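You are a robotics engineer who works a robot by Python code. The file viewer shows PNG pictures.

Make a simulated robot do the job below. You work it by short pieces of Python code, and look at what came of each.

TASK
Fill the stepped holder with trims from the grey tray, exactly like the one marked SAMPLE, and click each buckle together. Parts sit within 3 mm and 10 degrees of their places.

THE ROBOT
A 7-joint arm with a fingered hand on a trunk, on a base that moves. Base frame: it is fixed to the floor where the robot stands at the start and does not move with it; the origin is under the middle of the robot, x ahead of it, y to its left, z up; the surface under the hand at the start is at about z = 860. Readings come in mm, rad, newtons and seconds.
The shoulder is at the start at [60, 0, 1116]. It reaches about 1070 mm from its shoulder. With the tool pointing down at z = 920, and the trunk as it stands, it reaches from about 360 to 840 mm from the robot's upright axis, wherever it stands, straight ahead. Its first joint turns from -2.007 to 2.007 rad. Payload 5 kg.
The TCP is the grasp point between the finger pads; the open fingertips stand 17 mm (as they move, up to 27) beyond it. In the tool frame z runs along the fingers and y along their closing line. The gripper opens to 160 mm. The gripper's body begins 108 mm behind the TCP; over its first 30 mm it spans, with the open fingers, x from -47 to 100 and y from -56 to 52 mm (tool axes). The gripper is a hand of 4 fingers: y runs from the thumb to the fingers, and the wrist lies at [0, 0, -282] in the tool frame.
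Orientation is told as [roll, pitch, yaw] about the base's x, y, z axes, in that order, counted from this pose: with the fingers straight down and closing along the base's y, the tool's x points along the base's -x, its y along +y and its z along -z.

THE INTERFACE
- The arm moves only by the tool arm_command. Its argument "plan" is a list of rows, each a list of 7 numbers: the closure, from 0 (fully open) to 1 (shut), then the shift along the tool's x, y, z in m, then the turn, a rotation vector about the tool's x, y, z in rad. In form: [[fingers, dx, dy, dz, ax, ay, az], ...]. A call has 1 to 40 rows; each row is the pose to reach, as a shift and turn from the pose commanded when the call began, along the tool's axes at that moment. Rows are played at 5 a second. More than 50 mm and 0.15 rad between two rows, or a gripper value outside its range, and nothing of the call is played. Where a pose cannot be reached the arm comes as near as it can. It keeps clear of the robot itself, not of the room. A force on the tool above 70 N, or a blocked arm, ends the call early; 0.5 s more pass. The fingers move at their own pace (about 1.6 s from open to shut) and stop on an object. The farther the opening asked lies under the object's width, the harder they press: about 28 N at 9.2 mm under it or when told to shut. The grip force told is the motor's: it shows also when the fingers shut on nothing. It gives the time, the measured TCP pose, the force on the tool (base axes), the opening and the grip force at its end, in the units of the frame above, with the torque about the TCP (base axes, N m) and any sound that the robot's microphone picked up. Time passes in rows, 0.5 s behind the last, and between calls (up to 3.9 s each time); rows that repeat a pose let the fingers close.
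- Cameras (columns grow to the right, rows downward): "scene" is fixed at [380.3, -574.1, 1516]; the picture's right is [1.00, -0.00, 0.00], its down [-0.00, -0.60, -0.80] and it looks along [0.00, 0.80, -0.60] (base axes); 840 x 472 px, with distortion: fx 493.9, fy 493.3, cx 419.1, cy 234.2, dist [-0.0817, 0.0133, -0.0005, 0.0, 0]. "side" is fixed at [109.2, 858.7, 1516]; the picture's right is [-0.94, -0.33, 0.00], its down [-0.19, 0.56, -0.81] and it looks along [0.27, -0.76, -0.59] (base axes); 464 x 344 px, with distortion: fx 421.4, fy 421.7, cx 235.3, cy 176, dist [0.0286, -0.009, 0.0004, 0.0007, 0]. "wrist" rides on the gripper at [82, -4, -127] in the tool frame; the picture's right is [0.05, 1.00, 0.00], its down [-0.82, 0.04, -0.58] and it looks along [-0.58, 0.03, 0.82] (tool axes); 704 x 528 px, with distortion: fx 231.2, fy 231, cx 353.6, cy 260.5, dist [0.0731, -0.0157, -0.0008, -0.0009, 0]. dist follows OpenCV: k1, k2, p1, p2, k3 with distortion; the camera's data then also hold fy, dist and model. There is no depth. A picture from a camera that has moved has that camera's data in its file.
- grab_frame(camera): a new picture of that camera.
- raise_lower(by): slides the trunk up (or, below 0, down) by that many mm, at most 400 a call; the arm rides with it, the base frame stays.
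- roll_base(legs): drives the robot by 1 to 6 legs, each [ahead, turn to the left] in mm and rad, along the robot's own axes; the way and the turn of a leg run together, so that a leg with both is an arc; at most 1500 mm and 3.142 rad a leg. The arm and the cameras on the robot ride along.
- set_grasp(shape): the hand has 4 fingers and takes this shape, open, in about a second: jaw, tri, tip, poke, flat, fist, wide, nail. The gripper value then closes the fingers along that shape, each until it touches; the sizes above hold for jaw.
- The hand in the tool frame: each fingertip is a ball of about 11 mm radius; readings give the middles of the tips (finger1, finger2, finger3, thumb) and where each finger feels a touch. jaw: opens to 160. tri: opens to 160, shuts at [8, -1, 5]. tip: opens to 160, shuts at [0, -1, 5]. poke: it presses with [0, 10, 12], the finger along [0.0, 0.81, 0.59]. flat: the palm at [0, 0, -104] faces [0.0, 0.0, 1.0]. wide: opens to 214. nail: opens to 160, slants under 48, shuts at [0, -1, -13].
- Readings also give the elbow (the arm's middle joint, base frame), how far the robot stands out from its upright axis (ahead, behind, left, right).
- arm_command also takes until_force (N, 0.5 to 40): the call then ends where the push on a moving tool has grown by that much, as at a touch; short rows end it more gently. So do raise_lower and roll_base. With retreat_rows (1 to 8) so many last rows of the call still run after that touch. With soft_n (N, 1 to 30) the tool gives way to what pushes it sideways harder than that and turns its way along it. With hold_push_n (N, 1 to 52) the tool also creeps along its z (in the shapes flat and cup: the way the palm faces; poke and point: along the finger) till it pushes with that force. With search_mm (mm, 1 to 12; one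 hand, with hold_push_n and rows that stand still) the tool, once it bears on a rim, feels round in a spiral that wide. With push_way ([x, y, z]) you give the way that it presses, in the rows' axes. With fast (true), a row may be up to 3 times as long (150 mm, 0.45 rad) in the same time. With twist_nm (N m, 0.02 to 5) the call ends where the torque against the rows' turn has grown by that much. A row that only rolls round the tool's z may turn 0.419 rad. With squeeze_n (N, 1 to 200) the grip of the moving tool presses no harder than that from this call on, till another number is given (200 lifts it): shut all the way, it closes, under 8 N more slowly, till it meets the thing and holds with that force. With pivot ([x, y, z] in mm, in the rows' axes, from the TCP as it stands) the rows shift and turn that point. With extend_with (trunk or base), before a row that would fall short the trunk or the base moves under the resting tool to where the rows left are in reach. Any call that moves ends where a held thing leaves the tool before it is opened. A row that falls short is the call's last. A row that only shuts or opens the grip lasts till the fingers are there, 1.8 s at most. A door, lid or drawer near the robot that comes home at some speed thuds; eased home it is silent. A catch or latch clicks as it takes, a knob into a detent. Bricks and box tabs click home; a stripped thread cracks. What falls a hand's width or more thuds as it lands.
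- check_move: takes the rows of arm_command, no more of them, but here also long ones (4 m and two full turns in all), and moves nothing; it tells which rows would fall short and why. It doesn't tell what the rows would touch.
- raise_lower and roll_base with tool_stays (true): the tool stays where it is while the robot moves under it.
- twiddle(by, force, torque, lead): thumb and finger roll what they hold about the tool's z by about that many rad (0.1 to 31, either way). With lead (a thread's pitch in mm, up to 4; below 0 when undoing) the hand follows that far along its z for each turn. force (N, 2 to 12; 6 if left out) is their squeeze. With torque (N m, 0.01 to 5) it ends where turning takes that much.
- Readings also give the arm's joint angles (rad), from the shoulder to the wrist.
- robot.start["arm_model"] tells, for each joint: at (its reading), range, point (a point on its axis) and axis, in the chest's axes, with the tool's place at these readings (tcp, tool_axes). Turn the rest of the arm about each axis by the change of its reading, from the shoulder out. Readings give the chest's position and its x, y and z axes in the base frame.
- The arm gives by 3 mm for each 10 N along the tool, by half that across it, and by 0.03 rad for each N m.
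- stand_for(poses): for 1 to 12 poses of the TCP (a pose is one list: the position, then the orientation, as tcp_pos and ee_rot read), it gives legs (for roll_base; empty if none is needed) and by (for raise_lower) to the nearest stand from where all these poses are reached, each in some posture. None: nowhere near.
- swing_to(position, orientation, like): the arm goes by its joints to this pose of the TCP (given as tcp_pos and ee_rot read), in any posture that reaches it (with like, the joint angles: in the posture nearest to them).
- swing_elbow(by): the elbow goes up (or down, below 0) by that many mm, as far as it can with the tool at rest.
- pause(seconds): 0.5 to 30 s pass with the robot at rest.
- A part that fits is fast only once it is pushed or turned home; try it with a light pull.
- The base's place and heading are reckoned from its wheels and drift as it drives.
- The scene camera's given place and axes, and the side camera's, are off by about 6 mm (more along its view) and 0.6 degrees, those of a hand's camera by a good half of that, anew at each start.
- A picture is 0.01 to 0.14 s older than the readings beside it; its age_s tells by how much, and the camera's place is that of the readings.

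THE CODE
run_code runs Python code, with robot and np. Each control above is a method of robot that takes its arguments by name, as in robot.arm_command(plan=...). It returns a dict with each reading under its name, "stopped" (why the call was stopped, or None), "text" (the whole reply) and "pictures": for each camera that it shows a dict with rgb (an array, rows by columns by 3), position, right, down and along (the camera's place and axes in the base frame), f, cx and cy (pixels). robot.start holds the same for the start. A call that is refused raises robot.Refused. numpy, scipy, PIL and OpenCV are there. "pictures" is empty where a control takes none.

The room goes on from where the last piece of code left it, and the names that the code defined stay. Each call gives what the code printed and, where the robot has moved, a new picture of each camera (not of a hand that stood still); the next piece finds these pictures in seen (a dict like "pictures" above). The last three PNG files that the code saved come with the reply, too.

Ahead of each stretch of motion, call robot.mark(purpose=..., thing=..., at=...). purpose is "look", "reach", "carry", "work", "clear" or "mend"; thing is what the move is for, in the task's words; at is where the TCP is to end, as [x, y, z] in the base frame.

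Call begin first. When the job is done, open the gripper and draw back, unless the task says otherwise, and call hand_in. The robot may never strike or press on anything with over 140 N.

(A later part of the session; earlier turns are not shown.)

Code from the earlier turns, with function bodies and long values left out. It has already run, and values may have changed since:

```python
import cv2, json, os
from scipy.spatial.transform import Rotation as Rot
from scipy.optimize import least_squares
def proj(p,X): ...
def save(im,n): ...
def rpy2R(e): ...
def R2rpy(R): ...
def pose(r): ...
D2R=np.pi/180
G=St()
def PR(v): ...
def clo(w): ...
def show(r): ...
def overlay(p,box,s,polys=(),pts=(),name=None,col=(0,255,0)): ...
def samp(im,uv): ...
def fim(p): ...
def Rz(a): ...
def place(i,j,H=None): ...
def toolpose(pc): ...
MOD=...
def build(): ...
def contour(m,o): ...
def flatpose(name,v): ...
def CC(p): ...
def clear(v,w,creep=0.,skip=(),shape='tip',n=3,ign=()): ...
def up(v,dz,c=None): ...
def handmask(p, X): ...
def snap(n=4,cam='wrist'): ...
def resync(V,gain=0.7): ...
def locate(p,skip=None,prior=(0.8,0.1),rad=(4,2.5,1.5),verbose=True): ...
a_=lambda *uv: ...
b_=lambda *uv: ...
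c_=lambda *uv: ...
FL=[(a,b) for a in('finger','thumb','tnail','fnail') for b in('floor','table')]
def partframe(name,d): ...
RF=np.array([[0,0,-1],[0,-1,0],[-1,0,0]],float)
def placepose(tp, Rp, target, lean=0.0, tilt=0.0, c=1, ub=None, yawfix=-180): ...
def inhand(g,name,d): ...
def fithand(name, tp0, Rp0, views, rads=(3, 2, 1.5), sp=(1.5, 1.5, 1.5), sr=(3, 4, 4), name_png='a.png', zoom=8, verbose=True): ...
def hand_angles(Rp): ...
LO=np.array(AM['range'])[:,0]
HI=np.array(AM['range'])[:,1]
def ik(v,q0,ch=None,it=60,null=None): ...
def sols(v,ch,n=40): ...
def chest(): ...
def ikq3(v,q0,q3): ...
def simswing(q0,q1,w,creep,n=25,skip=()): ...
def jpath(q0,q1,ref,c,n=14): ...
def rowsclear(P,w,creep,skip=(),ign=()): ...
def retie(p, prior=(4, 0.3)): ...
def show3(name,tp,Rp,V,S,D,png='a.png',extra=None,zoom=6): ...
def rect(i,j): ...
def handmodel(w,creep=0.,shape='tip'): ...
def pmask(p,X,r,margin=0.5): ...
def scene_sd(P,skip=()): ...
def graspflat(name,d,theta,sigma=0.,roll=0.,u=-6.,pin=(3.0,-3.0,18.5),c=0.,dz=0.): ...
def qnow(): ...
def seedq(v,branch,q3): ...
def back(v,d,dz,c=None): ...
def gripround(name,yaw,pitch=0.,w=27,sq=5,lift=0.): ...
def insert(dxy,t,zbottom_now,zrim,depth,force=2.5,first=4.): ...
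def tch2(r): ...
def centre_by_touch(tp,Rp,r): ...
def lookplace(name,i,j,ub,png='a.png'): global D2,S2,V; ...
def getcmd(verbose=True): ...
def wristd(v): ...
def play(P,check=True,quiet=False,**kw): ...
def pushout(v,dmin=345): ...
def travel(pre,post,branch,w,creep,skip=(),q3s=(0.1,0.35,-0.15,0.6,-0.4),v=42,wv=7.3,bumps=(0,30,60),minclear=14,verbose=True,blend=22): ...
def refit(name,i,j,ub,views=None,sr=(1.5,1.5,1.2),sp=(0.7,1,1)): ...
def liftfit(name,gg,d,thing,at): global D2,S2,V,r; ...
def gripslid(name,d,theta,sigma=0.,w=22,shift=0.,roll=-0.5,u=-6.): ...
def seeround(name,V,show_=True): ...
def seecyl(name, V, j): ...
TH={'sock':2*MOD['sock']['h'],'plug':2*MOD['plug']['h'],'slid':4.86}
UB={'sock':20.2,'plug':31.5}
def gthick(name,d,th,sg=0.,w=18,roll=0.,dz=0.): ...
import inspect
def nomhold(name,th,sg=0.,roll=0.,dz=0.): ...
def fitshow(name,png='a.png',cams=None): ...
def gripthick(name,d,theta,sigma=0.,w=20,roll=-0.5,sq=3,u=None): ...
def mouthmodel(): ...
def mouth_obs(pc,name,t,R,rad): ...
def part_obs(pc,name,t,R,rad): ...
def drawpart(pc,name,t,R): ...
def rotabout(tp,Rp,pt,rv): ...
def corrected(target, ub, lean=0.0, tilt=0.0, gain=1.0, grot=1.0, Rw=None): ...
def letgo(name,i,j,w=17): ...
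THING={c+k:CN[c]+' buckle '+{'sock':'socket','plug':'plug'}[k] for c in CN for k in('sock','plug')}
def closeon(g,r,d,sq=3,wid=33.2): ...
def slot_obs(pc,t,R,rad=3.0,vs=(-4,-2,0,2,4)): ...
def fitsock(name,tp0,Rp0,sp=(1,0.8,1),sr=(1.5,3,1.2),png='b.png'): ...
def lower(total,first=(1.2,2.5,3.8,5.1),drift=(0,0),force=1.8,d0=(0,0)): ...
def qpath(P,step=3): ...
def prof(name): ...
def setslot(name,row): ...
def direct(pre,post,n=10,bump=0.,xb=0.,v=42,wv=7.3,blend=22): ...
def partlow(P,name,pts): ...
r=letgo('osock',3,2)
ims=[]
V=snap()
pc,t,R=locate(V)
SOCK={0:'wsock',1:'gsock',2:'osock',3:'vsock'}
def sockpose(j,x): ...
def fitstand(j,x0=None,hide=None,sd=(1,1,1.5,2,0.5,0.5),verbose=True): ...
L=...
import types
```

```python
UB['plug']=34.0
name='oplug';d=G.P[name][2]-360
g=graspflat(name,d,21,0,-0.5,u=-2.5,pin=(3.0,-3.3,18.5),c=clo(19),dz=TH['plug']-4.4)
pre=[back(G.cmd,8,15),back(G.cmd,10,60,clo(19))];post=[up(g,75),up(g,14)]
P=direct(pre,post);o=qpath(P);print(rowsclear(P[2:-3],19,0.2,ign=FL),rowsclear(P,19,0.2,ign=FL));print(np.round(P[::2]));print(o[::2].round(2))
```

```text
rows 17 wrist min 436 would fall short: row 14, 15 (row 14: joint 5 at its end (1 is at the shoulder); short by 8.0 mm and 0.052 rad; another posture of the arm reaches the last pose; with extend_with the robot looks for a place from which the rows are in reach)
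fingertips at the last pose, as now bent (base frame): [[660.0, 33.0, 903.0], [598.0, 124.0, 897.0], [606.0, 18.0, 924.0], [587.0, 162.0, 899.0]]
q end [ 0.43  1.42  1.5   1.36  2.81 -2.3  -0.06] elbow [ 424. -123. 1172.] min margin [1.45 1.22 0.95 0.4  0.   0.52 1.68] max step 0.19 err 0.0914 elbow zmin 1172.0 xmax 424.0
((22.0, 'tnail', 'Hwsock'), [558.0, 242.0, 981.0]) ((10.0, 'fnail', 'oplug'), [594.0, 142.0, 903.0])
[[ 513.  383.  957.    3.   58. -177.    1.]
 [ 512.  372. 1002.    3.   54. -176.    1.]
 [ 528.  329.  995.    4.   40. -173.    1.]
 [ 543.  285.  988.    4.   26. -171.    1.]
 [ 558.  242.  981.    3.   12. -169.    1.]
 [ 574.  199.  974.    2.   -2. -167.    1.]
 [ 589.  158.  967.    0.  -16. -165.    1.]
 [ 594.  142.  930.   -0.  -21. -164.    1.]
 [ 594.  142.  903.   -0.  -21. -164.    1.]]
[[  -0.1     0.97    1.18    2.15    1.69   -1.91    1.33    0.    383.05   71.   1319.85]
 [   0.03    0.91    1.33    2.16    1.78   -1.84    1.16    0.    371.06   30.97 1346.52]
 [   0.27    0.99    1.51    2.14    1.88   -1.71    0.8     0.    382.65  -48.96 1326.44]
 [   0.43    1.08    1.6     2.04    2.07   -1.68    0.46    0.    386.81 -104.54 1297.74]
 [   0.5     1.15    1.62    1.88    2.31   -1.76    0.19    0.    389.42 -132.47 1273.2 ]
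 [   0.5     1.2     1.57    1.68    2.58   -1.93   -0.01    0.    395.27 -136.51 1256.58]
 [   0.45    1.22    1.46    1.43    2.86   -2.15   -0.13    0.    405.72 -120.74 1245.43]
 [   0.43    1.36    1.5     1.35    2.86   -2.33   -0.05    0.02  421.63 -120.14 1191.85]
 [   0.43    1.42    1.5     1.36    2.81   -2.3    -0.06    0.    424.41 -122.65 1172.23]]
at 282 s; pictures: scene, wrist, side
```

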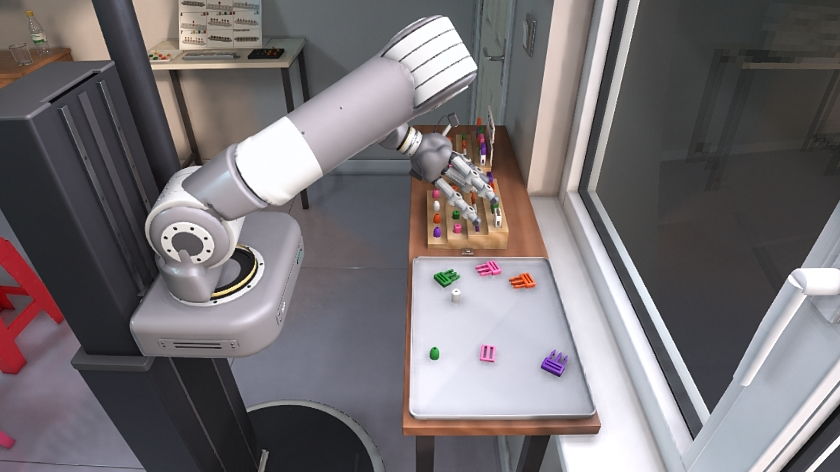

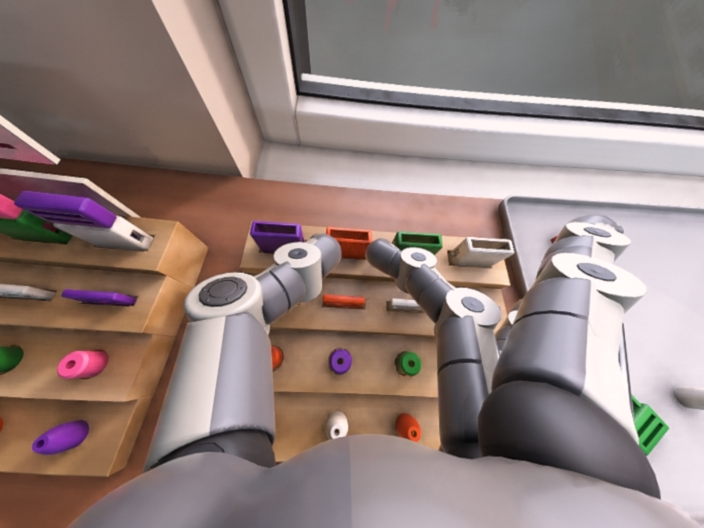

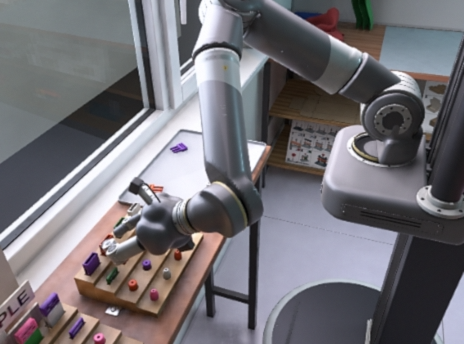

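```python
for h in(0,45):
  for br in(1,2):
    for q3 in(-0.3,0.1,0.6,1.1,1.5,1.7,1.9):
        q0=[0.3*q3,0.6+0.5*abs(q3),q3,1.4,2.7 if br==1 else -0.4,-2.3 if br==1 else 2.0,0 if br==1 else 2]
        q,e,pp=ikq3(up(g,h),q0,q3)
        print(h,br,q3,np.round(q,2),round(e,4),np.round(pp[3]))
```

```text
0 1 -0.3 [ 0.38  1.21  1.19  1.37  2.86 -1.97 -0.38] 0.0075 [ 415.  -99. 1240.]
0 1 0.1 [ 0.38  1.21  1.2   1.37  2.86 -1.97 -0.37] 0.0061 [ 415. -100. 1239.]
0 1 0.6 [ 0.38  1.21  1.2   1.37  2.86 -1.97 -0.37] 0.0048 [ 415. -100. 1239.]
0 1 1.1 [ 0.38  1.21  1.2   1.37  2.86 -1.97 -0.37] 0.0018 [ 415. -100. 1238.]
0 1 1.5 [ 0.43  1.44  1.5   1.37  2.78 -2.29 -0.07] 0.0 [ 425. -123. 1163.]
0 1 1.7 [ 0.43  1.6   1.7   1.37  2.82 -2.59  0.2 ] 0.0 [ 429. -123. 1107.]
0 1 1.9 [ 0.42  1.65  1.76  1.37  2.86 -2.71  0.31] 0.0004 [ 429. -120. 1091.]
0 2 -0.3 [-0.45  0.85 -0.3   1.37 -0.26  1.59  0.93] 0.0 [ 348.  127. 1343.]
0 2 0.1 [-0.2   0.83  0.1   1.37 -0.53  1.57  1.13] 0.0 [ 365.   65. 1348.]
0 2 0.6 [ 0.11  0.91  0.6   1.37 -0.93  1.65  1.34] 0.0 [ 386.  -13. 1326.]
0 2 1.1 [ 0.35  1.14  1.1   1.37 -1.44  1.89  1.47] 0.0 [ 410.  -88. 1259.]
0 2 1.5 [ 0.43  1.44  1.5   1.37 -2.03  2.29  1.41] 0.0 [ 425. -123. 1163.]
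0 2 1.7 [ 0.43  1.6   1.7   1.37 -2.44  2.59  1.23] 0.0 [ 429. -123. 1108.]
0 2 1.9 [ 0.41  1.69  1.81  1.37 -2.79  2.86  1.  ] 0.0002 [ 429. -117. 1077.]
45 1 -0.3 [ 0.41  1.26  1.38  1.35  2.86 -2.2  -0.18] 0.0604 [ 415. -112. 1226.]
45 1 0.1 [ 0.41  1.27  1.39  1.35  2.86 -2.21 -0.17] 0.0568 [ 416. -113. 1224.]
45 1 0.6 [ 0.42  1.28  1.4   1.35  2.86 -2.22 -0.16] 0.0536 [ 416. -114. 1221.]
45 1 1.1 [ 0.42  1.29  1.42  1.35  2.86 -2.24 -0.14] 0.0488 [ 417. -115. 1217.]
45 1 1.5 [ 0.43  1.36  1.51  1.35  2.86 -2.34 -0.04] 0.0342 [ 421. -120. 1194.]
45 1 1.7 [ 0.43  1.42  1.58  1.35  2.86 -2.44  0.05] 0.0397 [ 424. -122. 1175.]
45 1 1.9 [ 0.43  1.43  1.59  1.35  2.86 -2.45  0.07] 0.0424 [ 425. -122. 1171.]
45 2 -0.3 [-0.45  0.79 -0.3   1.35 -0.32  1.69  0.9 ] 0.0 [ 336.  120. 1362.]
45 2 0.1 [-0.2   0.77  0.1   1.35 -0.57  1.67  1.08] 0.0 [ 351.   62. 1366.]
45 2 0.6 [ 0.11  0.85  0.6   1.35 -0.93  1.74  1.28] 0.0 [ 372.  -10. 1346.]
45 2 1.1 [ 0.34  1.07  1.1   1.35 -1.41  1.96  1.41] 0.0 [ 399.  -82. 1286.]
45 2 1.5 [ 0.43  1.35  1.5   1.35 -1.98  2.33  1.37] 0.0 [ 421. -120. 1196.]
45 2 1.7 [ 0.42  1.51  1.7   1.35 -2.39  2.63  1.2 ] 0.0 [ 428. -121. 1143.]
45 2 1.9 [ 0.41  1.59  1.79  1.35 -2.68  2.86  1.01] 0.0002 [ 431. -117. 1117.]
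at 282 s; pictures: none, as the robot has not moved
```

```python
def bestq(v,q5=2.6):
    best=None
    for q3 in(1.1,1.3,1.45,1.6,1.75):
        q,e,pp=ikq3(v,[0.4,0.6+0.5*q3,q3,1.5,q5,-2.2,0],q3)
        if e<1e-3 and q[5]<0:
            m=np.minimum(q-LO,HI-q).min()
            if best is None or m>best[0]: best=(round(m,2),q.round(2).tolist())
    return best
for nm,d in(('oplug',196.45-360),('pplug',199.9-360),('gplug',34.5-360),('vplug',54.8-360)):
    for th in(12,15,18,21):
        g_=graspflat(nm,d,th,0,-0.5,u=-2.5,pin=(3.0,-3.3,18.5),c=clo(19),dz=TH['plug']-4.4)
        print(nm,th,round(wristd(g_)),[bestq(up(g_,h)) for h in(0,)],[(bestq(up(g_,h)) or [None])[0] for h in(15,30,50,75)])
```

```text
oplug 12 610 [(np.float64(0.29), [0.53, 1.49, 1.6, 1.56, 2.57, -2.18, -0.05])] [np.float64(0.26), np.float64(0.22), np.float64(0.18), np.float64(0.12)]
oplug 15 625 [(np.float64(0.23), [0.5, 1.5, 1.6, 1.5, 2.63, -2.25, -0.02])] [np.float64(0.19), np.float64(0.16), np.float64(0.11), np.float64(0.05)]
oplug 18 640 [(np.float64(0.16), [0.47, 1.51, 1.6, 1.43, 2.7, -2.34, 0.01])] [np.float64(0.12), np.float64(0.08), np.float64(0.04), None]
oplug 21 655 [(np.float64(0.08), [0.43, 1.52, 1.6, 1.37, 2.78, -2.43, 0.05])] [np.float64(0.04), np.float64(0.01), None, None]
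pplug 12 562 [(np.float64(0.29), [0.53, 1.47, 1.6, 1.75, 2.57, -2.11, 0.04])] [np.float64(0.26), np.float64(0.22), np.float64(0.17), np.float64(0.11)]
pplug 15 577 [(np.float64(0.23), [0.5, 1.48, 1.6, 1.69, 2.63, -2.19, 0.06])] [np.float64(0.19), np.float64(0.16), np.float64(0.11), np.float64(0.05)]
pplug 18 592 [(np.float64(0.16), [0.47, 1.5, 1.6, 1.63, 2.7, -2.26, 0.1])] [np.float64(0.13), np.float64(0.09), np.float64(0.04), None]
pplug 21 606 [(np.float64(0.09), [0.43, 1.36, 1.45, 1.58, 2.77, -2.12, -0.07])] [np.float64(0.06), np.float64(0.02), None, None]
gplug 12 333 [(np.float64(0.1), [0.67, 0.35, 1.1, 2.47, 2.5, -0.46, 2.14])] [np.float64(0.11), np.float64(0.11), np.float64(0.13), np.float64(0.15)]
gplug 15 317 [(np.float64(0.06), [0.69, 0.31, 1.1, 2.51, 2.44, -0.36, 2.15])] [np.float64(0.06), np.float64(0.07), np.float64(0.09), np.float64(0.11)]
gplug 18 302 [(np.float64(0.01), [1.0, 1.02, 1.57, 2.55, 1.89, -1.11, 2.9])] [np.float64(0.02), np.float64(0.03), np.float64(0.04), np.float64(0.07)]
gplug 21 288 [None] [None, None, np.float64(0.0), np.float64(0.03)]
vplug 12 510 [(np.float64(0.64), [1.21, 1.44, 1.6, 1.93, 2.22, -1.61, 1.81])] [np.float64(0.63), np.float64(0.59), np.float64(0.54), np.float64(0.48)]
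vplug 15 504 [(np.float64(0.62), [1.25, 1.45, 1.6, 1.95, 2.21, -1.54, 1.76])] [np.float64(0.62), np.float64(0.61), np.float64(0.56), np.float64(0.5)]
vplug 18 498 [(np.float64(0.6), [1.28, 1.46, 1.6, 1.97, 2.19, -1.48, 1.72])] [np.float64(0.6), np.float64(0.61), np.float64(0.58), np.float64(0.51)]
vplug 21 493 [(np.float64(0.58), [1.29, 1.71, 1.75, 1.98, 2.14, -1.72, 1.82])] [np.float64(0.59), np.float64(0.59), np.float64(0.6), np.float64(0.53)]
at 282 s; pictures: none, as the robot has not moved
```

```python
def gplugpose(name,d,th=15,sg=0.,w=19): return graspflat(name,d,th,sg,-0.5,u=-2.5,pin=(3.0,-3.3,18.5),c=clo(w),dz=TH['plug']-4.4)
name='oplug';d=G.P[name][2]-360;g=gplugpose(name,d)
print(clear(g,19,0.05,skip=(name,),ign=FL,n=3),clear(g,9,0.6,skip=(name,),ign=FL,n=3))
post=[up(g,52),up(g,14)]
P=direct(pre,post,bump=25);o=qpath(P);c1=rowsclear(P[2:-3],19,0.2,ign=FL);print(c1,rowsclear(P,19,0.2,ign=FL))
assert o[:,7].max()<0.01 and c1[0][0]>15
robot.mark(purpose='reach',thing=THING[name],at=[float(x) for x in g[:3]])
r=play(P)
V=snap();S2=snap(4,'scene');D2=snap(4,'side');print(resync(V));v=fitshow(name)
```

```text
[(15.4, 'idle+', 'rim'), (23.1, 'idle+', 'floor'), (24.2, 'idle+', 'table')] [(4.6, 'idle+', 'rim'), (12.4, 'idle+', 'floor'), (14.2, 'idle+', 'table')]
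rows 16 wrist min 435 every row is in reach
q end [ 0.49  1.33  1.46  1.49  2.69 -2.06 -0.18] elbow [ 411. -143. 1202.] min margin [1.41 1.21 0.92 0.4  0.12 0.77 1.68] max step 0.19 err 0.0002 elbow zmin 1202.0 xmax 411.0
((30.9, 'tnail', 'Hwsock'), [560.0, 235.0, 989.0]) ((9.9, 'fnail', 'oplug'), [592.0, 142.0, 903.0])
t 286.1 stop: None | meas [ 591.4   141.4   901.4    -0.23  -14.95 -163.69] err [-0.94 -0.13 -1.66  0.27  0.05 -0.15] 
  F [0.3, 0.3, 0.8] T [-0.02, -0.03, -0.01] w 17.8 gf 0.1 tips [[29.8, 121.7, -12.6], [0.2, 19.9, 5.7], [-30.0, 122.1, -12.1], [-0.2, -22.5, 4.0]] 
  q [0.492, 1.356, 1.473, 1.494, 2.672, -2.086, -0.161] chest 1117.8 {"joints allow a turn about the tool's z of": [3.491, -3.491]}
[-0.86  0.35 -1.24]
oplug was [587.15 143.61 196.45] fit [585.42 142.66 196.01   0.  ] n [88] med 0.2856911621436108
at 286 s; pictures: scene, wrist, side, a.png
```

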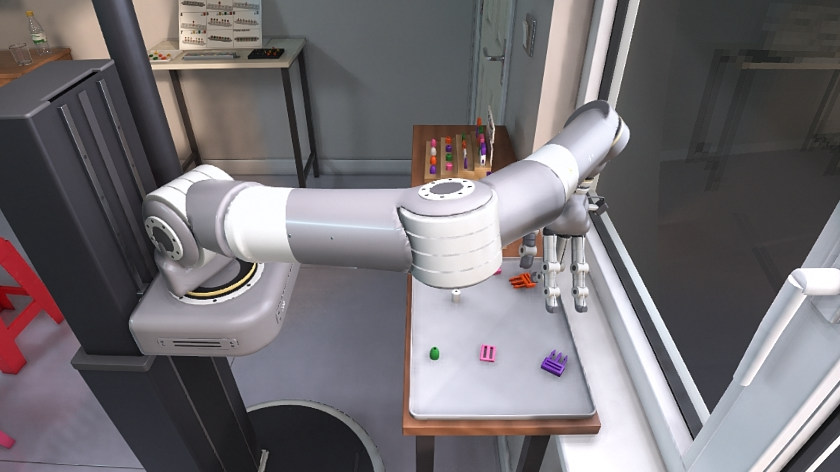

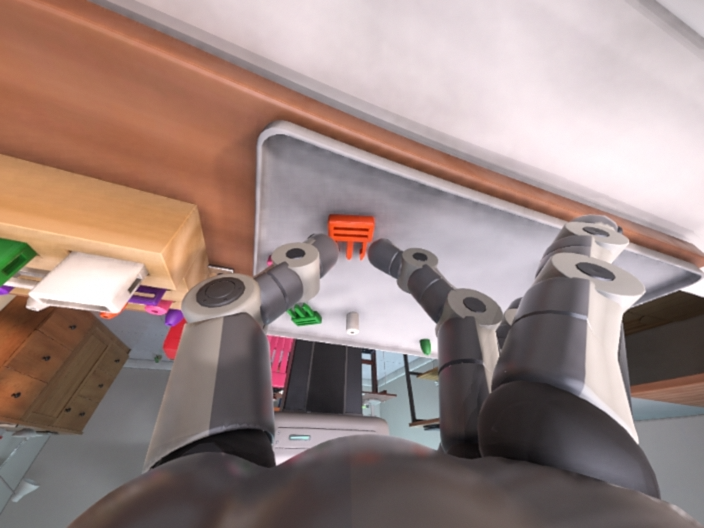

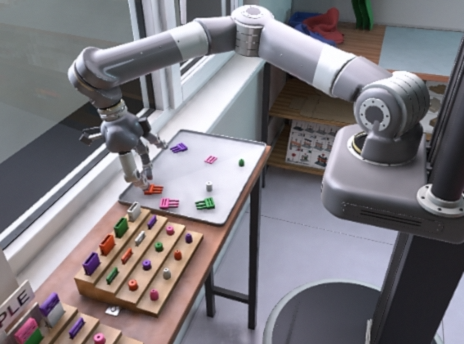

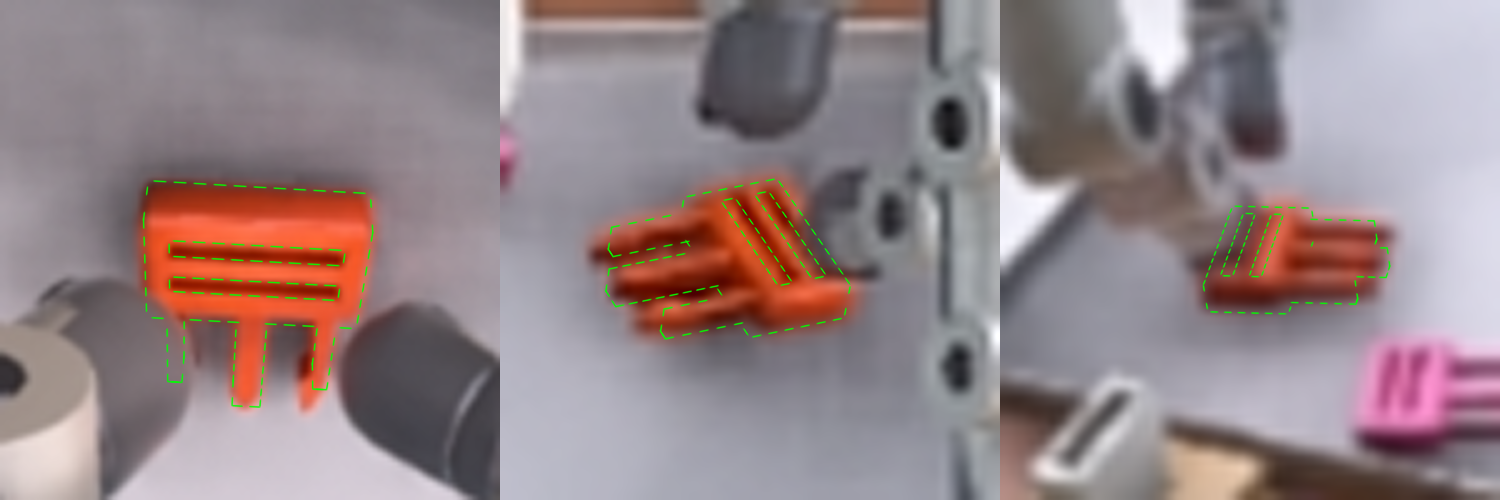

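```python
G.P['oplug']=np.array([585.6,142.8,196.1]);d=196.1-360
g,r=gripthick('oplug',d,15,w=18.5,u=-2.0)
gg=closeon(g,r,d)
if gg is not None: liftfit('oplug',gg,d,THING['oplug'],[519,434,960])
```

```text
t 288.4 stop: stopped in row 9: the force on the tool changed by as much as was asked; the commanded pose now lies on the row's line, as far along as the tool got | meas [ 591.1   141.6   890.3    -0.34  -14.84 -163.69] err [0.   0.   0.   0.16 0.16 0.21] 
  F [-0.2, 0.2, 1.8] T [0.01, 0.01, -0.03] w 17.8 gf 0.0 tips [[29.8, 121.7, -12.6], [0.2, 19.9, 5.7], [-30.0, 122.1, -12.1], [-0.2, -22.5, 4.0]] 
  q [0.496, 1.374, 1.464, 1.503, 2.646, -2.066, -0.169] chest 1117.8 {'touch': [None, None, None, [3.8, -20.5, 16.3]], "joints allow a turn about the tool's z of": [3.491, -3.491], 'stopped in row 9': "the force on the tool changed by as much as was asked; the commanded pose now lies on the row's line, as far along as the tool got"}
planned z 889.0635585428132 touch [None, None, None, [3.8, -20.5, 16.3]]
t 289.5 stop: None | meas [ 591.9   139.7   890.     -0.23  -14.84 -163.69] err [ 1.61 -0.85 -0.08  0.27  0.16  0.21] 
  F [-0.7, -0.8, 1.1] T [0.0, 0.04, -0.01] w 9.4 gf 2.9 tips [[29.9, 119.6, -9.8], [0.7, 16.0, 7.2], [-30.2, 119.1, -10.1], [-0.8, -17.7, 4.3]] 
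  q [0.497, 1.372, 1.464, 1.503, 2.648, -2.066, -0.169] chest 1117.8 {'touch': [None, [1.9, 14.1, 17.3], None, [0.1, -19.4, 17.7]], "joints allow a turn about the tool's z of": [3.491, -3.491]}
t 291.2 stop: None | meas [ 591.2   141.5   921.     -0.34  -14.84 -163.69] err [0.91 0.95 0.92 0.16 0.16 0.21] 
  F [-0.1, -0.6, -0.5] T [0.03, 0.02, 0.01] w 9.8 gf 2.8 tips [[29.8, 111.7, -4.3], [0.4, 16.4, 6.4], [-29.9, 109.9, -3.4], [-0.8, -17.7, 4.3]] 
  q [0.496, 1.309, 1.468, 1.492, 2.719, -2.086, -0.169] chest 1117.8 {'touch': [None, [1.8, 13.9, 17.9], None, [0.8, -19.9, 17.9]], "joints allow a turn about the tool's z of": [3.491, -3.316]}
[ 1.58 -2.97 20.94] [ -0.5 -15.    0. ]
in-hand change [-0.16 -0.52  0.22 -0.33  3.26 -0.24] sd [0.54 0.14 0.53 0.79 1.47 0.4 ] n [64, 40, 24] cam off [ 0.82 -0.71 -0.96  0.2  -0.86  0.98]
[ 1.68 -3.49 20.69] [ -0.16 -18.26   0.14]
touch in part [-1.02 17.4   2.57]
touch in part [ -0.01 -16.4    2.97]
at 291 s; pictures: scene, wrist, side, a.png
```

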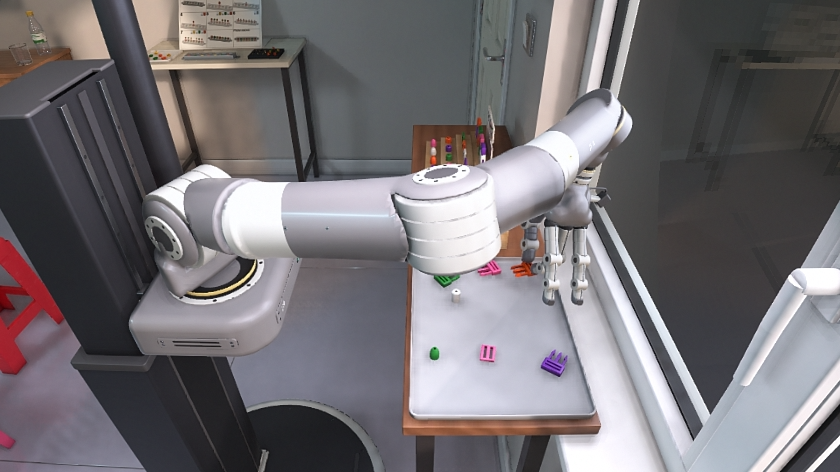

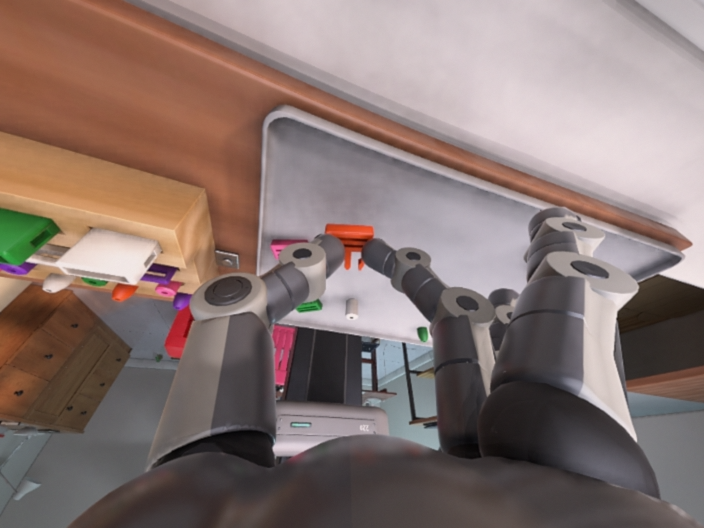

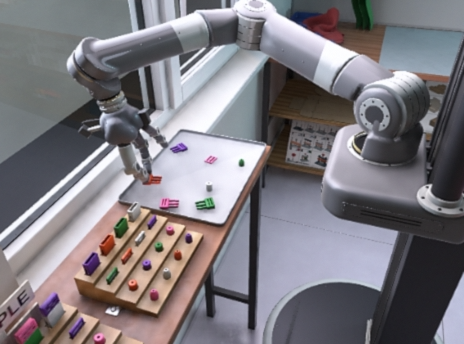

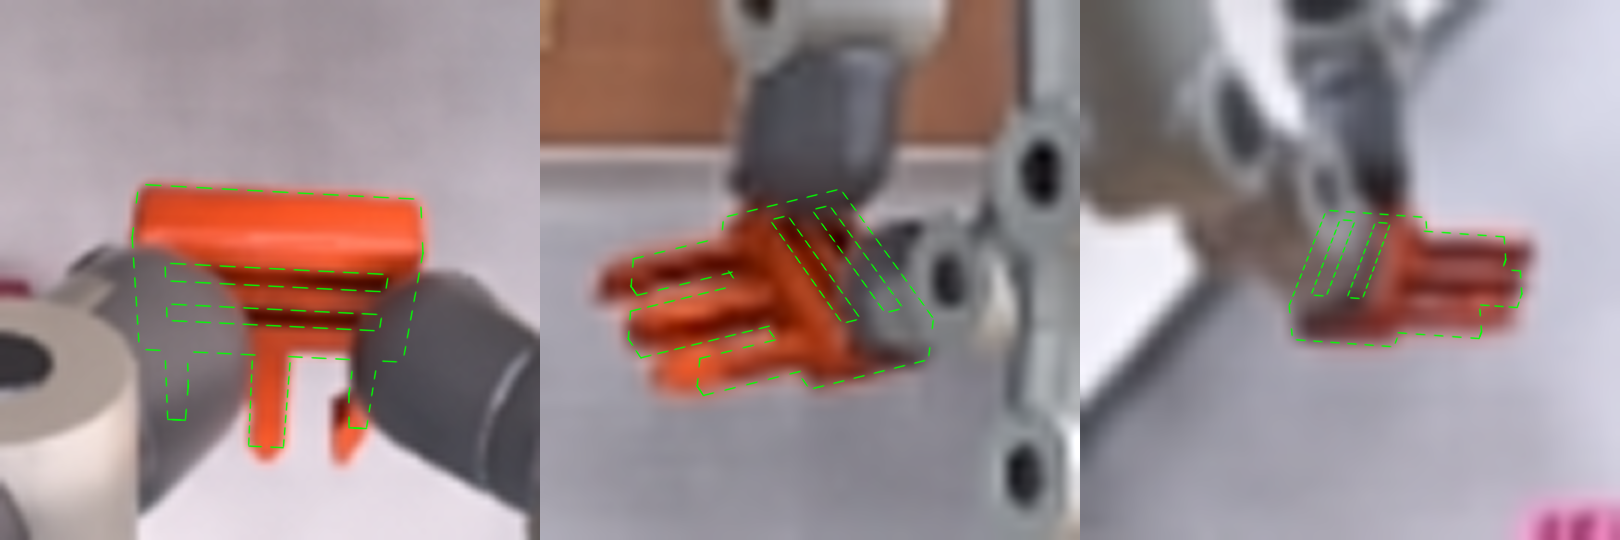

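```python
VH=G.views[V['id']-1]   # hover picture, plug on the floor
_part_obs2=part_obs
def part_obs(pc,name,t,R,rad):
    X,uv,n=_part_obs2(pc,name,t,R,rad)
    if name[1:]=='plug' and len(X):
        ok=~((X[:,0]>30)|((X[:,0]>23)&(np.abs(X[:,1])>8)));return X[ok],uv[ok],n[ok]
    return X,uv,n
def tipobs(pc,t,R,UT=34.1,v_=0.,rad=5,show_=False):
    a=proj(pc,t+R@[UT,v_,2.97]);b=proj(pc,t+R@[UT-3,v_,2.97]);e=(a-b)/np.linalg.norm(a-b);o=np.arange(-rad-3,rad+3.01,0.25);F=fim(pc)
    pr=samp(F,(a[None]+e[None]*o[:,None])[None])[0]
    g=np.linalg.norm(pr[4:]-pr[:-4],axis=1);oo=o[2:-2];k=np.argmax(g*(np.abs(oo)<=rad)*np.exp(-0.5*(oo/rad)**2));idx=np.clip(k+np.arange(-5,6),0,len(oo)-1);w=np.clip(g[idx]-0.4*g[k],0,None);off=(w*oo[idx]).sum()/w.sum()
    if show_: print(np.c_[o,pr][::4].round())
    return a+e*off,e,off
def fitplug(p,name,t0,R0,sp=(1.5,1,1.5),sr=(2,4,2),UT=34.1,tip=None,rads=(3,2,1.5),png=None,extra=(),mask=True):
    # world pose of a plug from one wrist picture
    pc=CC(p);x=np.zeros(6);ps=lambda x:(t0+R0@x[:3],R0@Rot.from_rotvec(x[3:]*D2R).as_matrix())
    for rd in rads:
        t,R=ps(x);X,uv,n=part_obs(pc,name,t,R,rd);ok=~pmask(p,X@R.T+t,p['r']);X,uv,n=X[ok],uv[ok],n[ok]
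        q,e,off=tipobs(pc,t,R,UT,rad=rd+1)
        if tip is not None: q=np.array([q[0],tip])
        def f(x):
            t,R=ps(x);return np.r_[((proj(pc,X@R.T+t)-uv)*n).sum(1)/0.55,[(proj(pc,t+R@[UT,0,2.97])-q)@e/0.25]*2,x[:3]/sp,x[3:]/sr]
        s_=least_squares(f,x,loss='cauchy',f_scale=1.5);x=s_.x
    sd=np.sqrt(np.diag(np.linalg.inv(s_.jac.T@s_.jac)));t,R=ps(x);print('plug change',x,'sd',sd,'n',len(X),'tip',q,'res',s_.fun[len(X)]*0.25)
    if png:
        uv0=proj(pc,t+R@[12,0,0]);save(overlay(p,(uv0[0]-42,uv0[1]-38,uv0[0]+42,uv0[1]+38),11,drawplug(pc,t,R)+[proj(pc,e_) for e_ in extra],pts=[q]),png)
    return t,R
PR_C=np.array([(10.4,2.35),(31.3,2.35),(34.1,0.7),(34.1,-0.7),(31.3,-2.35),(10.4,-2.35)])
PR_S=np.array([(10.4,13.25),(27.6,13.25),(34.1,10.9),(34.1,9.8),(26.1,8.55),(24.5,10.6),(10.4,10.6)])
def drawplug(pc,t,R):
    m=MOD['plug'];X,T,N,K=contour(m,R.T@(pc['position']-t));ok=X[:,0]<11.5;X=X[ok]@R.T+t;T=T[ok]@R.T
    L=list(np.stack([proj(pc,X-T*0.7),proj(pc,X+T*0.7)],1))
    for poly in(PR_C,PR_S,PR_S*[1,-1]): L.append(proj(pc,np.c_[poly,np.full(len(poly),2.97)]@R.T+t))
    return L
t0,R0=flatpose('oplug',[585.42,142.66,196.01]);pc=CC(VH)
q,e,off=tipobs(pc,t0,R0);print('tip off px',off,'px per mm',np.linalg.norm(proj(pc,t0+R0@[34.1,0,2.97])-proj(pc,t0+R0@[33.1,0,2.97])))
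t1,R1=fitplug(VH,'oplug',t0,R0,sp=(3,3,3),png='a.png');print(t1-t0)
_,tp,Rp=G.held;t,R=toolpose(CC(V));tp0,Rp0=inhand(gg,'oplug',d) if 'oplug' in G.P else (tp,Rp)
t2,R2=fitplug(V,'oplug',t+R@tp,R@Rp,sp=(1,1,1),png='b.png');print(R.T@(t2-t),hand_angles(R.T@R2))
```

```text
tip off px -1.1831685687579443 px per mm 0.7350419799304831
plug change [-1.05 -0.09  0.94 -0.18  2.8   0.29] sd [0.72 0.11 0.75 0.69 0.46 0.38] n 81 tip [348.79 259.15] res -0.1402920077793571
[0.98 0.37 0.94]
plug change [-0.11 -0.02  0.21 -0.09 -1.    0.04] sd [0.59 0.12 0.52 0.84 0.4  0.42] n 60 tip [346.71 269.22] res -0.11523988679469906
[ 1.72 -3.52 20.46] [175.05 -16.55  16.8 ]
at 291 s; pictures: a.png, b.png
```

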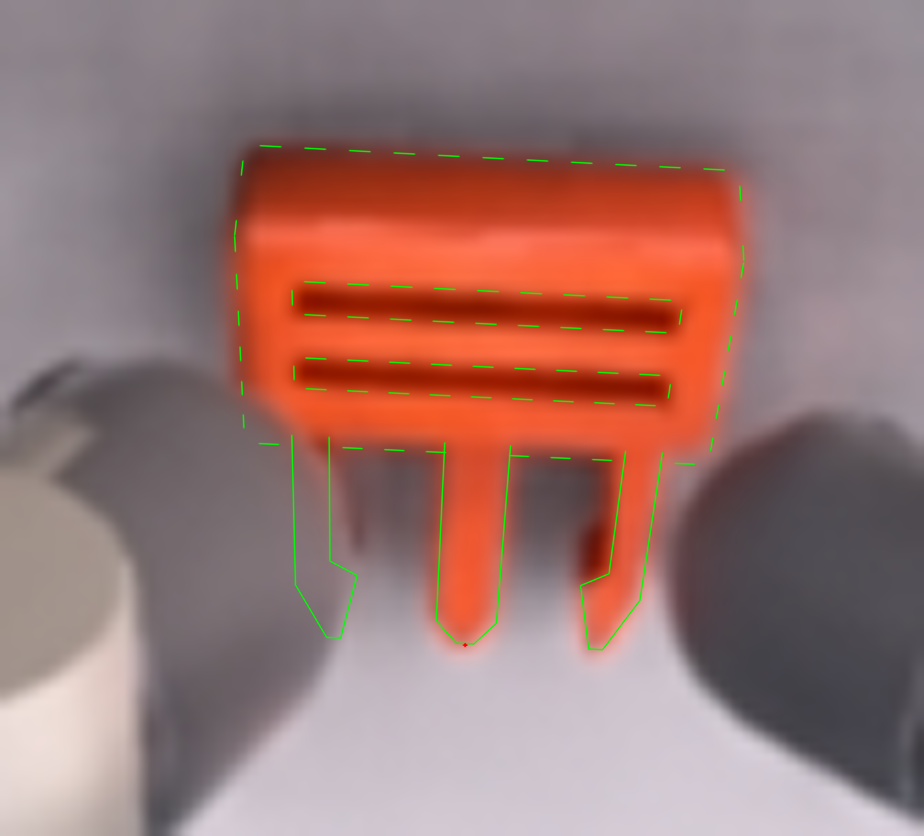

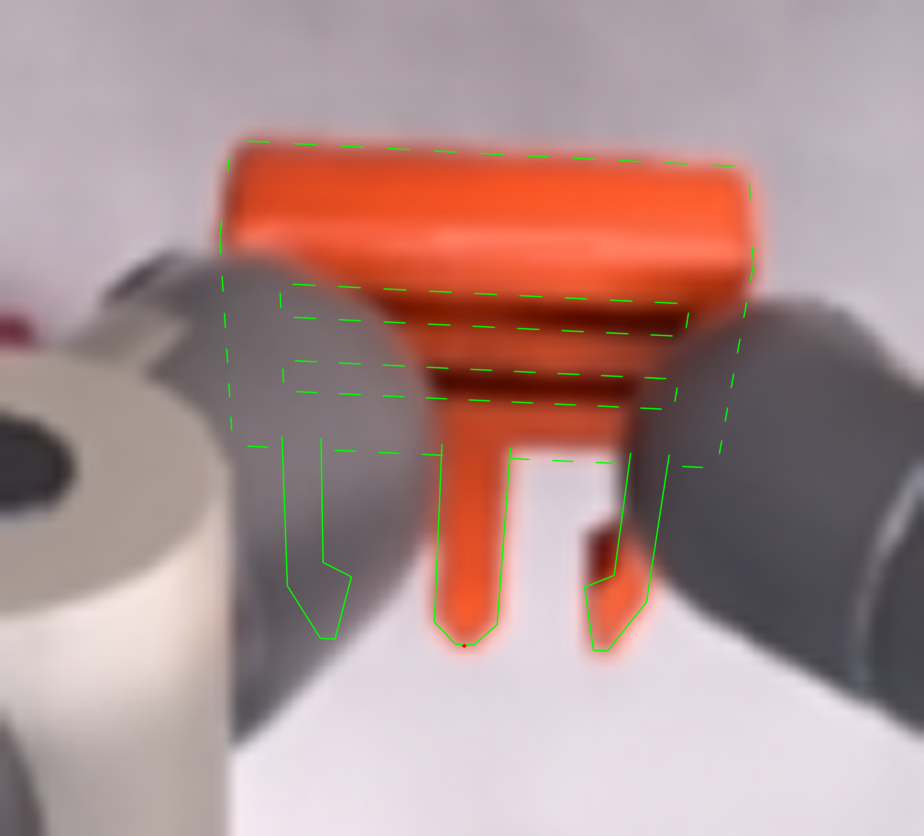

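```python
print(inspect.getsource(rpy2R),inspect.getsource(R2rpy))
import dis,builtins
def gl(co):
    s={i.argval for i in dis.get_instructions(co) if i.opname=='LOAD_GLOBAL'}
    for c_ in co.co_consts:
        if isinstance(c_,types.CodeType): s|=gl(c_)
    return s
use={}
for k_,f_ in list(globals().items()):
    if isinstance(f_,types.FunctionType) and f_.__globals__ is globals():
        for n_ in gl(f_.__code__):
            if n_ in globals() and not isinstance(globals()[n_],(types.FunctionType,types.ModuleType,type)): use.setdefault(n_,[]).append(k_)
for n_,l_ in use.items(): print(n_,l_[:8])
```

```text
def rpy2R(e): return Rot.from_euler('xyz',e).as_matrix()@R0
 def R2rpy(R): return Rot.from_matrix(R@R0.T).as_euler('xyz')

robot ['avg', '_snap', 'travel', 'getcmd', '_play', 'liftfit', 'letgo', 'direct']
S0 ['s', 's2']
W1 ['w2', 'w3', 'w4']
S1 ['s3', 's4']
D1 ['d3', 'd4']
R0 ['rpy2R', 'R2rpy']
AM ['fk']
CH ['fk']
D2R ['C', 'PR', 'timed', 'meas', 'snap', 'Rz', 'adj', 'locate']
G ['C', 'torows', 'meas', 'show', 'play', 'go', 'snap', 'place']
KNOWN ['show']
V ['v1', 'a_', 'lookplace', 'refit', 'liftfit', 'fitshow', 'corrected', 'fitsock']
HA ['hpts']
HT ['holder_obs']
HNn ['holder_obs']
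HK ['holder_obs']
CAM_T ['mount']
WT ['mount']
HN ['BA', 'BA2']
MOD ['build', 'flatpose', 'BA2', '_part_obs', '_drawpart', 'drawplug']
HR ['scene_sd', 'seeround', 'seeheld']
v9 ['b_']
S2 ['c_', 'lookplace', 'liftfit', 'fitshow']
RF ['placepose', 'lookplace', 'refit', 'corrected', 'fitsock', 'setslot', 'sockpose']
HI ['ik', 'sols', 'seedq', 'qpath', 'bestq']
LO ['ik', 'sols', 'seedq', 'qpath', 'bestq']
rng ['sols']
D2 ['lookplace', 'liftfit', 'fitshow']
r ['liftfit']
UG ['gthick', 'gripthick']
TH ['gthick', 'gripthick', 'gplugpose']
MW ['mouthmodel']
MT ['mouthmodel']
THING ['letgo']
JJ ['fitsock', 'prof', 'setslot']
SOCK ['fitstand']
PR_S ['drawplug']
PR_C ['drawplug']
at 291 s; pictures: none, as the robot has not moved
```

```python
R0=np.diag([-1.,1.,-1.])
print(R2rpy(pose(G.last)[1])/D2R,G.last['ee_rot'],PR(G.cmd)[1].round(2))
```

```text
[  -0.34  -14.84 -163.69] [-0.006, -0.259, -2.857] [[ 0.93  0.28 -0.25]
 [ 0.27 -0.96 -0.06]
 [-0.26 -0.01 -0.97]]
at 291 s; pictures: none, as the robot has not moved
```

```python
mp=MOD['plug'];bx=mp['boxes']
mp['boxes']=[((-0.5,0,0),(10.0,16.57,4.62),1.2),((20.3,0,0),(10.8,2.35,2.97),0.3),((18.0,11.95,0),(8.5,1.3,2.97),0.3),((18.0,-11.95,0),(8.5,1.3,2.97),0.3)];build()
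PR_C=PR_C-[0.9,0];PR_S=PR_S-[0.9,0]
ta,Ra=flatpose('oplug',[585.42,142.66,196.01])
for UT in(33.2,32.7):
    tb,Rb=fitplug(VH,'oplug',ta,Ra,sp=(3,3,3),UT=UT,png='a.png');print(UT,'floor',tb-ta)
    _,tp,Rp=G.held;t,R=toolpose(CC(V))
    tb,Rb=fitplug(V,'oplug',t+R@tp,R@Rp,sp=(1,1,1),UT=UT,png='b.png');print('hand',R.T@(tb-t),hand_angles(R.T@Rb))
    for k in(1,3): 
        c_=np.array(V['r']['fingertips'][k]);print('ball in part',Rb.T@(t+R@c_-tb))
```

```text
plug change [-0.97 -0.09  1.02 -0.15  1.78  0.35] sd [0.7  0.11 0.73 0.7  0.48 0.4 ] n 79 tip [348.8  259.16] res -0.14471491428598632
33.2 floor [0.91 0.36 1.02]
plug change [-0.02 -0.02  0.27 -0.1  -1.94  0.08] sd [0.58 0.12 0.51 0.8  0.41 0.41] n 56 tip [346.71 269.22] res -0.11471775358546905
hand [ 1.61 -3.52 20.43] [ -0.04 -16.31   0.03]
ball in part [-2.79 19.93 13.79]
ball in part [ -2.21 -14.17  16.17]
plug change [-0.96 -0.1   1.06 -0.24  1.2   0.27] sd [0.69 0.11 0.73 0.73 0.52 0.39] n 79 tip [348.77 259.15] res -0.17573171254884457
32.7 floor [0.89 0.36 1.06]
plug change [ 0.07 -0.01  0.24 -0.03 -2.57  0.  ] sd [0.58 0.12 0.51 0.88 0.43 0.44] n 60 tip [346.74 269.23] res -0.12872261052337342
hand [ 1.54 -3.5  20.49] [ -0.12 -15.69   0.13]
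ball in part [-2.75 19.93 13.83]
ball in part [ -2.1  -14.17  16.24]
at 291 s; pictures: a.png, b.png
```

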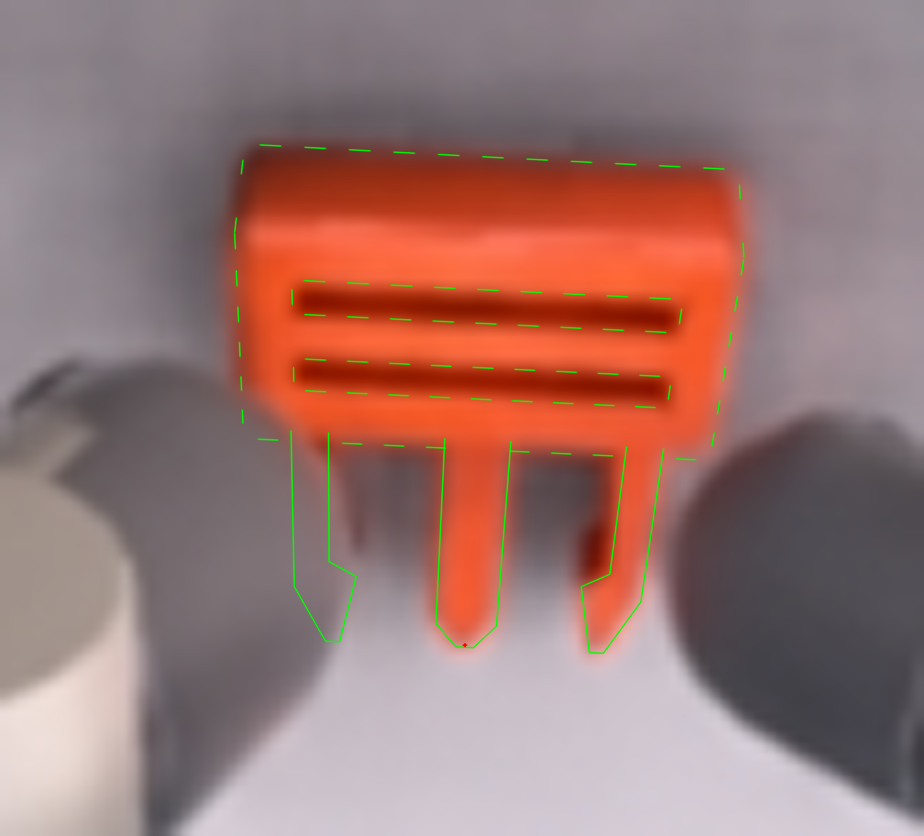

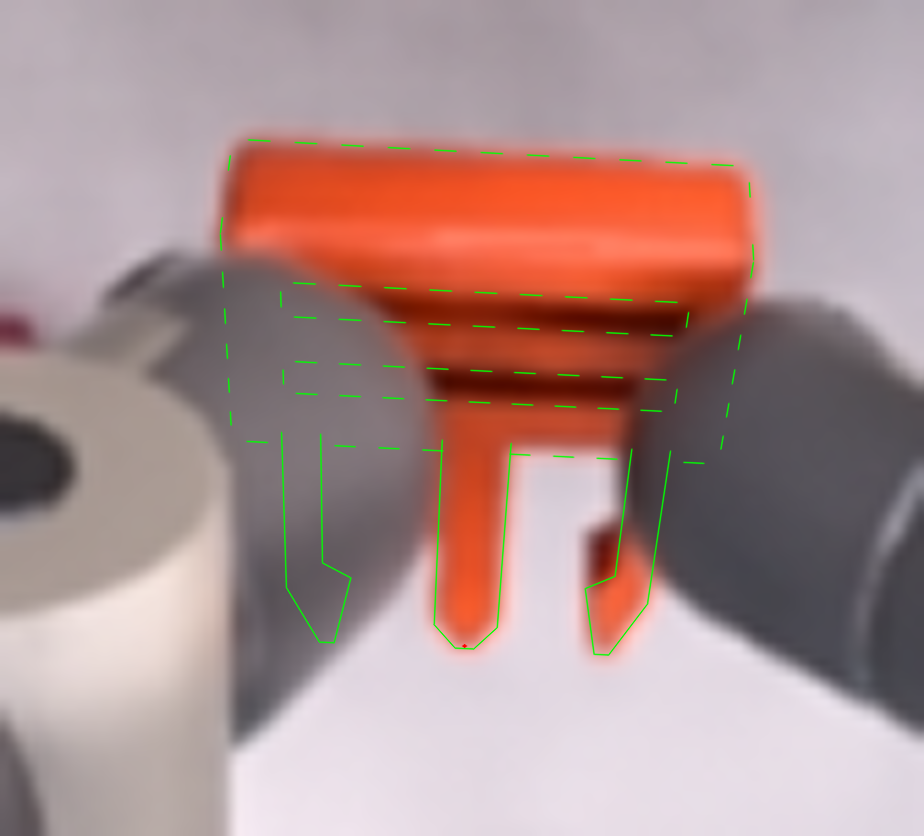

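```python
ray=(tb-CC(V)['position']);ray/=np.linalg.norm(ray);G.held=('oplug',R.T@(tb+0.5*ray-t),R.T@Rb);UB['plug']=33.2
for p_ in G.views[-24:]:
    print(p_['id'],p_['r']['time_s'],np.round(p_['cmd'][:6]),'ob' in p_)
def fitmulti(j,ids,sd=(1,1,2,2,0.3,0.3)):
    name=SOCK[j];x=np.array([0,0,-2,0,0,0.]);x0=x.copy();ps_=[G.views[i] for i in ids];cs=[CC(p) for p in ps_]
    for rd in(3,2,1.5):
        ob=[]
        for p,pc in zip(ps_,cs):
            t,R=sockpose(j,x);X,uv,n=mouth_obs(pc,name,t,R,rd);ok=~pmask(p,X@R.T+t,p['r']);ob.append((pc,X[ok],uv[ok],n[ok]))
        def f(x):
            t,R=sockpose(j,x);return np.concatenate([((proj(pc,X@R.T+t)-uv)*n).sum(1)/0.35 for pc,X,uv,n in ob]+[(x-x0)/sd])
        s_=least_squares(f,x,loss='cauchy',f_scale=1.5);x=s_.x
    t,R=sockpose(j,x);print(name,x,'n',[len(o[1]) for o in ob],'mouth rel',t+R@[-20.2,0,0]-place(3,j),'med',np.median(np.abs(s_.fun))*0.35);return x
```

```text
50 216.5 [ 518.  330.  945.    1.   60. -179.] True
51 217.3 [ 518.  330.  948.    1.   57. -179.] True
52 219.3 [ 517.  330.  936.    1.   57. -179.] True
53 226.2 [ 391.    9.  905.   -0.  -32. -257.] False
54 231.3 [ 391.    8.  921.   -0.  -32. -257.] False
55 236.8 [ 520.  436.  957.    4.   57. -175.] True
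56 237.7 [ 521.  438.  955.    4.   57. -175.] True
57 238.9 [ 522.  438.  953.    4.   57. -175.] True
58 239.5 [ 521.  437.  954.    4.   57. -175.] True
59 241.3 [ 520.  437.  945.    4.   57. -175.] True
60 248.2 [ 517.   62.  905.   -0.  -30. -281.] False
61 253.3 [ 518.   64.  921.   -0.  -30. -280.] False
62 258.6 [ 519.  277.  952.   -1.   60. -180.] True
63 259.3 [ 519.  279.  949.   -1.   60. -180.] True
64 259.3 [ 519.  279.  949.   -1.   60. -180.] True
65 261.2 [ 520.  278.  937.   -1.   60. -180.] True
66 267.8 [500.  40. 905.  -0. -30. -66.] False
67 273.1 [499.  40. 922.  -0. -30. -66.] False
68 278.6 [ 520.  385.  956.    3.   58. -177.] True
69 279.3 [ 520.  384.  953.    3.   58. -177.] True
70 280.9 [ 520.  383.  944.    3.   58. -177.] True
71 282.4 [ 518.  383.  944.    3.   58. -177.] True
72 286.1 [ 591.  142.  902.   -0.  -15. -164.] False
73 291.2 [ 590.  141.  920.   -0.  -15. -164.] False
at 291 s; pictures: none, as the robot has not moved
```

```python
G.S[3]=fitmulti(3,[62,63,65,68,70,71]);G.S[1]=fitmulti(1,[55,56,59,62,65,68,70,71]);G.S[0]=fitmulti(0,[68,69,70,71]);G.S[2]=fitmulti(2,[71])
print(fitmulti(3,[62,65]),fitmulti(1,[55,59]),fitmulti(1,[62,65]))
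```

```text
vsock [-2.5   0.13 -1.44  0.83 -0.19  5.79] n [28, 28, 28, 27, 28, 28] mouth rel [-0.46  0.22 27.86] med 0.08789560328713168
gsock [-1.86 -0.16 -0.9   0.62  0.13  5.31] n [28, 28, 28, 28, 28, 20, 28, 28] mouth rel [ 0.01 -0.19 28.41] med 0.13693497290648549
wsock [-1.61 -1.63 -3.35 -0.07 -0.1   5.7 ] n [28, 28, 28, 28] mouth rel [ 0.4  -1.6  25.95] med 0.10814854113507817
osock [ 0.21  0.11 -3.21 -0.1  -0.    0.16] n [28] mouth rel [ 0.27  0.11 26.19] med 0.21291515569714128
vsock [-1.35  1.35 -2.54  0.87 -0.05  4.15] n [28, 28] mouth rel [ 0.12  1.39 26.81] med 0.10876089915046662
gsock [-1.36 -0.88 -1.54  0.51 -0.01  4.97] n [28, 28] mouth rel [ 0.39 -0.86 27.78] med 0.08267568938542125
gsock [ 0.45  0.2  -2.    0.3   0.14  0.35] n [28, 28] mouth rel [ 0.57  0.15 27.4 ] med 0.17357884695398781
[-1.35  1.35 -2.54  0.87 -0.05  4.15] [-1.36 -0.88 -1.54  0.51 -0.01  4.97] [ 0.45  0.2  -2.    0.3   0.14  0.35]
at 291 s; pictures: none, as the robot has not moved
```

```python
MT=3.3
ups=(1,1,2,2,0.01,0.01)
G.S[3]=fitmulti(3,[62,63,65,68,70,71],ups);G.S[1]=fitmulti(1,[55,56,59,62,65,68,70,71],ups)
G.S[0]=fitmulti(0,[68,69,70,71],ups);G.S[2]=fitmulti(2,[71],ups)
def mouthc(j): 
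    t,R=sockpose(j,G.S[j]);return t+R@[-20.2,0,0]
_,tp,Rp=G.held;j=3
p=placepose(tp,Rp,np.r_[mouthc(j)[:2],936.2]+[-0.8,1.2,6],ub=33.2);print(p,wristd(p))
for dep in(10,15,20): print(dep,clear(up(p,-6-dep),10,0.6,skip=('Hvsock',)),clear(up(p,-6-dep),10,0.6,n=1))
PP=[(a,b,c) for a in(-10.5,9.5) for b in(-16.6,0,16.6) for c in(-4.6,4.6)]+[(33.2,b,c) for b in(-11,0,11) for c in(-3,3)]
a_=up(G.cmd,22);a_[4]+=2
P=direct([a_],[up(p,40),p],bump=35,v=40,wv=7);o=qpath(P);print(rowsclear(P,9,0.6),partlow(P[:-3],'oplug',PP));print(np.round(P[::2]))
```

```text
vsock [-0.45  0.22 -1.57  0.94 -0.   -0.  ] n [28, 28, 28, 27, 28, 28] mouth rel [-0.45  0.22 27.83] med 0.08577894534584944
gsock [-0.01 -0.19 -0.96  0.52  0.   -0.  ] n [28, 28, 28, 28, 28, 19, 28, 28] mouth rel [-0.01 -0.19 28.44] med 0.1290944769267471
wsock [ 0.1  -1.21 -2.92  0.04  0.    0.  ] n [28, 28, 28, 28] mouth rel [ 0.1  -1.21 26.48] med 0.08326397982827959
osock [-0.27  0.13 -2.26 -0.12  0.   -0.  ] n [28] mouth rel [-0.27  0.13 27.14] med 0.08237976464739544
[ 519.55  435.62  979.82    0.36   74.31 -179.68    1.  ] 478.0011709086033
10 [(15.2, 'idle-', 'Hwslid'), (17.6, 'idle-', 'Hgsock'), (20.3, 'idle-', 'step3')] [(14.8, 'tnail', 'Hvsock')]
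15 [(10.3, 'idle-', 'Hwslid'), (15.9, 'idle-', 'step3'), (17.2, 'finger', 'Hosock')] [(9.8, 'tnail', 'Hvsock')]
20 [(5.5, 'idle-', 'Hwslid'), (11.7, 'idle-', 'step3'), (14.1, 'finger', 'Hosock')] [(5.0, 'tnail', 'Hvsock')]
rows 18 wrist min 442 every row is in reach
q end [-0.4   0.97  0.93  2.03  1.67 -2.11  1.6 ] elbow [ 354.  159. 1317.] min margin [1.4  1.18 0.91 0.42 0.15 0.75 1.4 ] max step 0.17 err 0.0002 elbow zmin 1221.0 xmax 404.0
((21.0, 'idle-', 'Hgsock'), [520.0, 436.0, 980.0]) (25.6, 'Hwsock', [562.0, 258.0, 1006.0])
[[ 590.  142.  933.   -0.  -14. -164.    1.]
 [ 583.  169.  960.    1.   -5. -165.    1.]
 [ 573.  213.  985.    2.    8. -167.    1.]
 [ 562.  258. 1006.    3.   22. -169.    1.]
 [ 552.  302. 1019.    4.   35. -171.    1.]
 [ 541.  346. 1024.    4.   48. -172.    1.]
 [ 530.  391. 1024.    3.   61. -175.    1.]
 [ 522.  427. 1020.    1.   72. -179.    1.]
 [ 520.  436.  989.    0.   74. -180.    1.]]
at 291 s; pictures: scene, wrist, side
```

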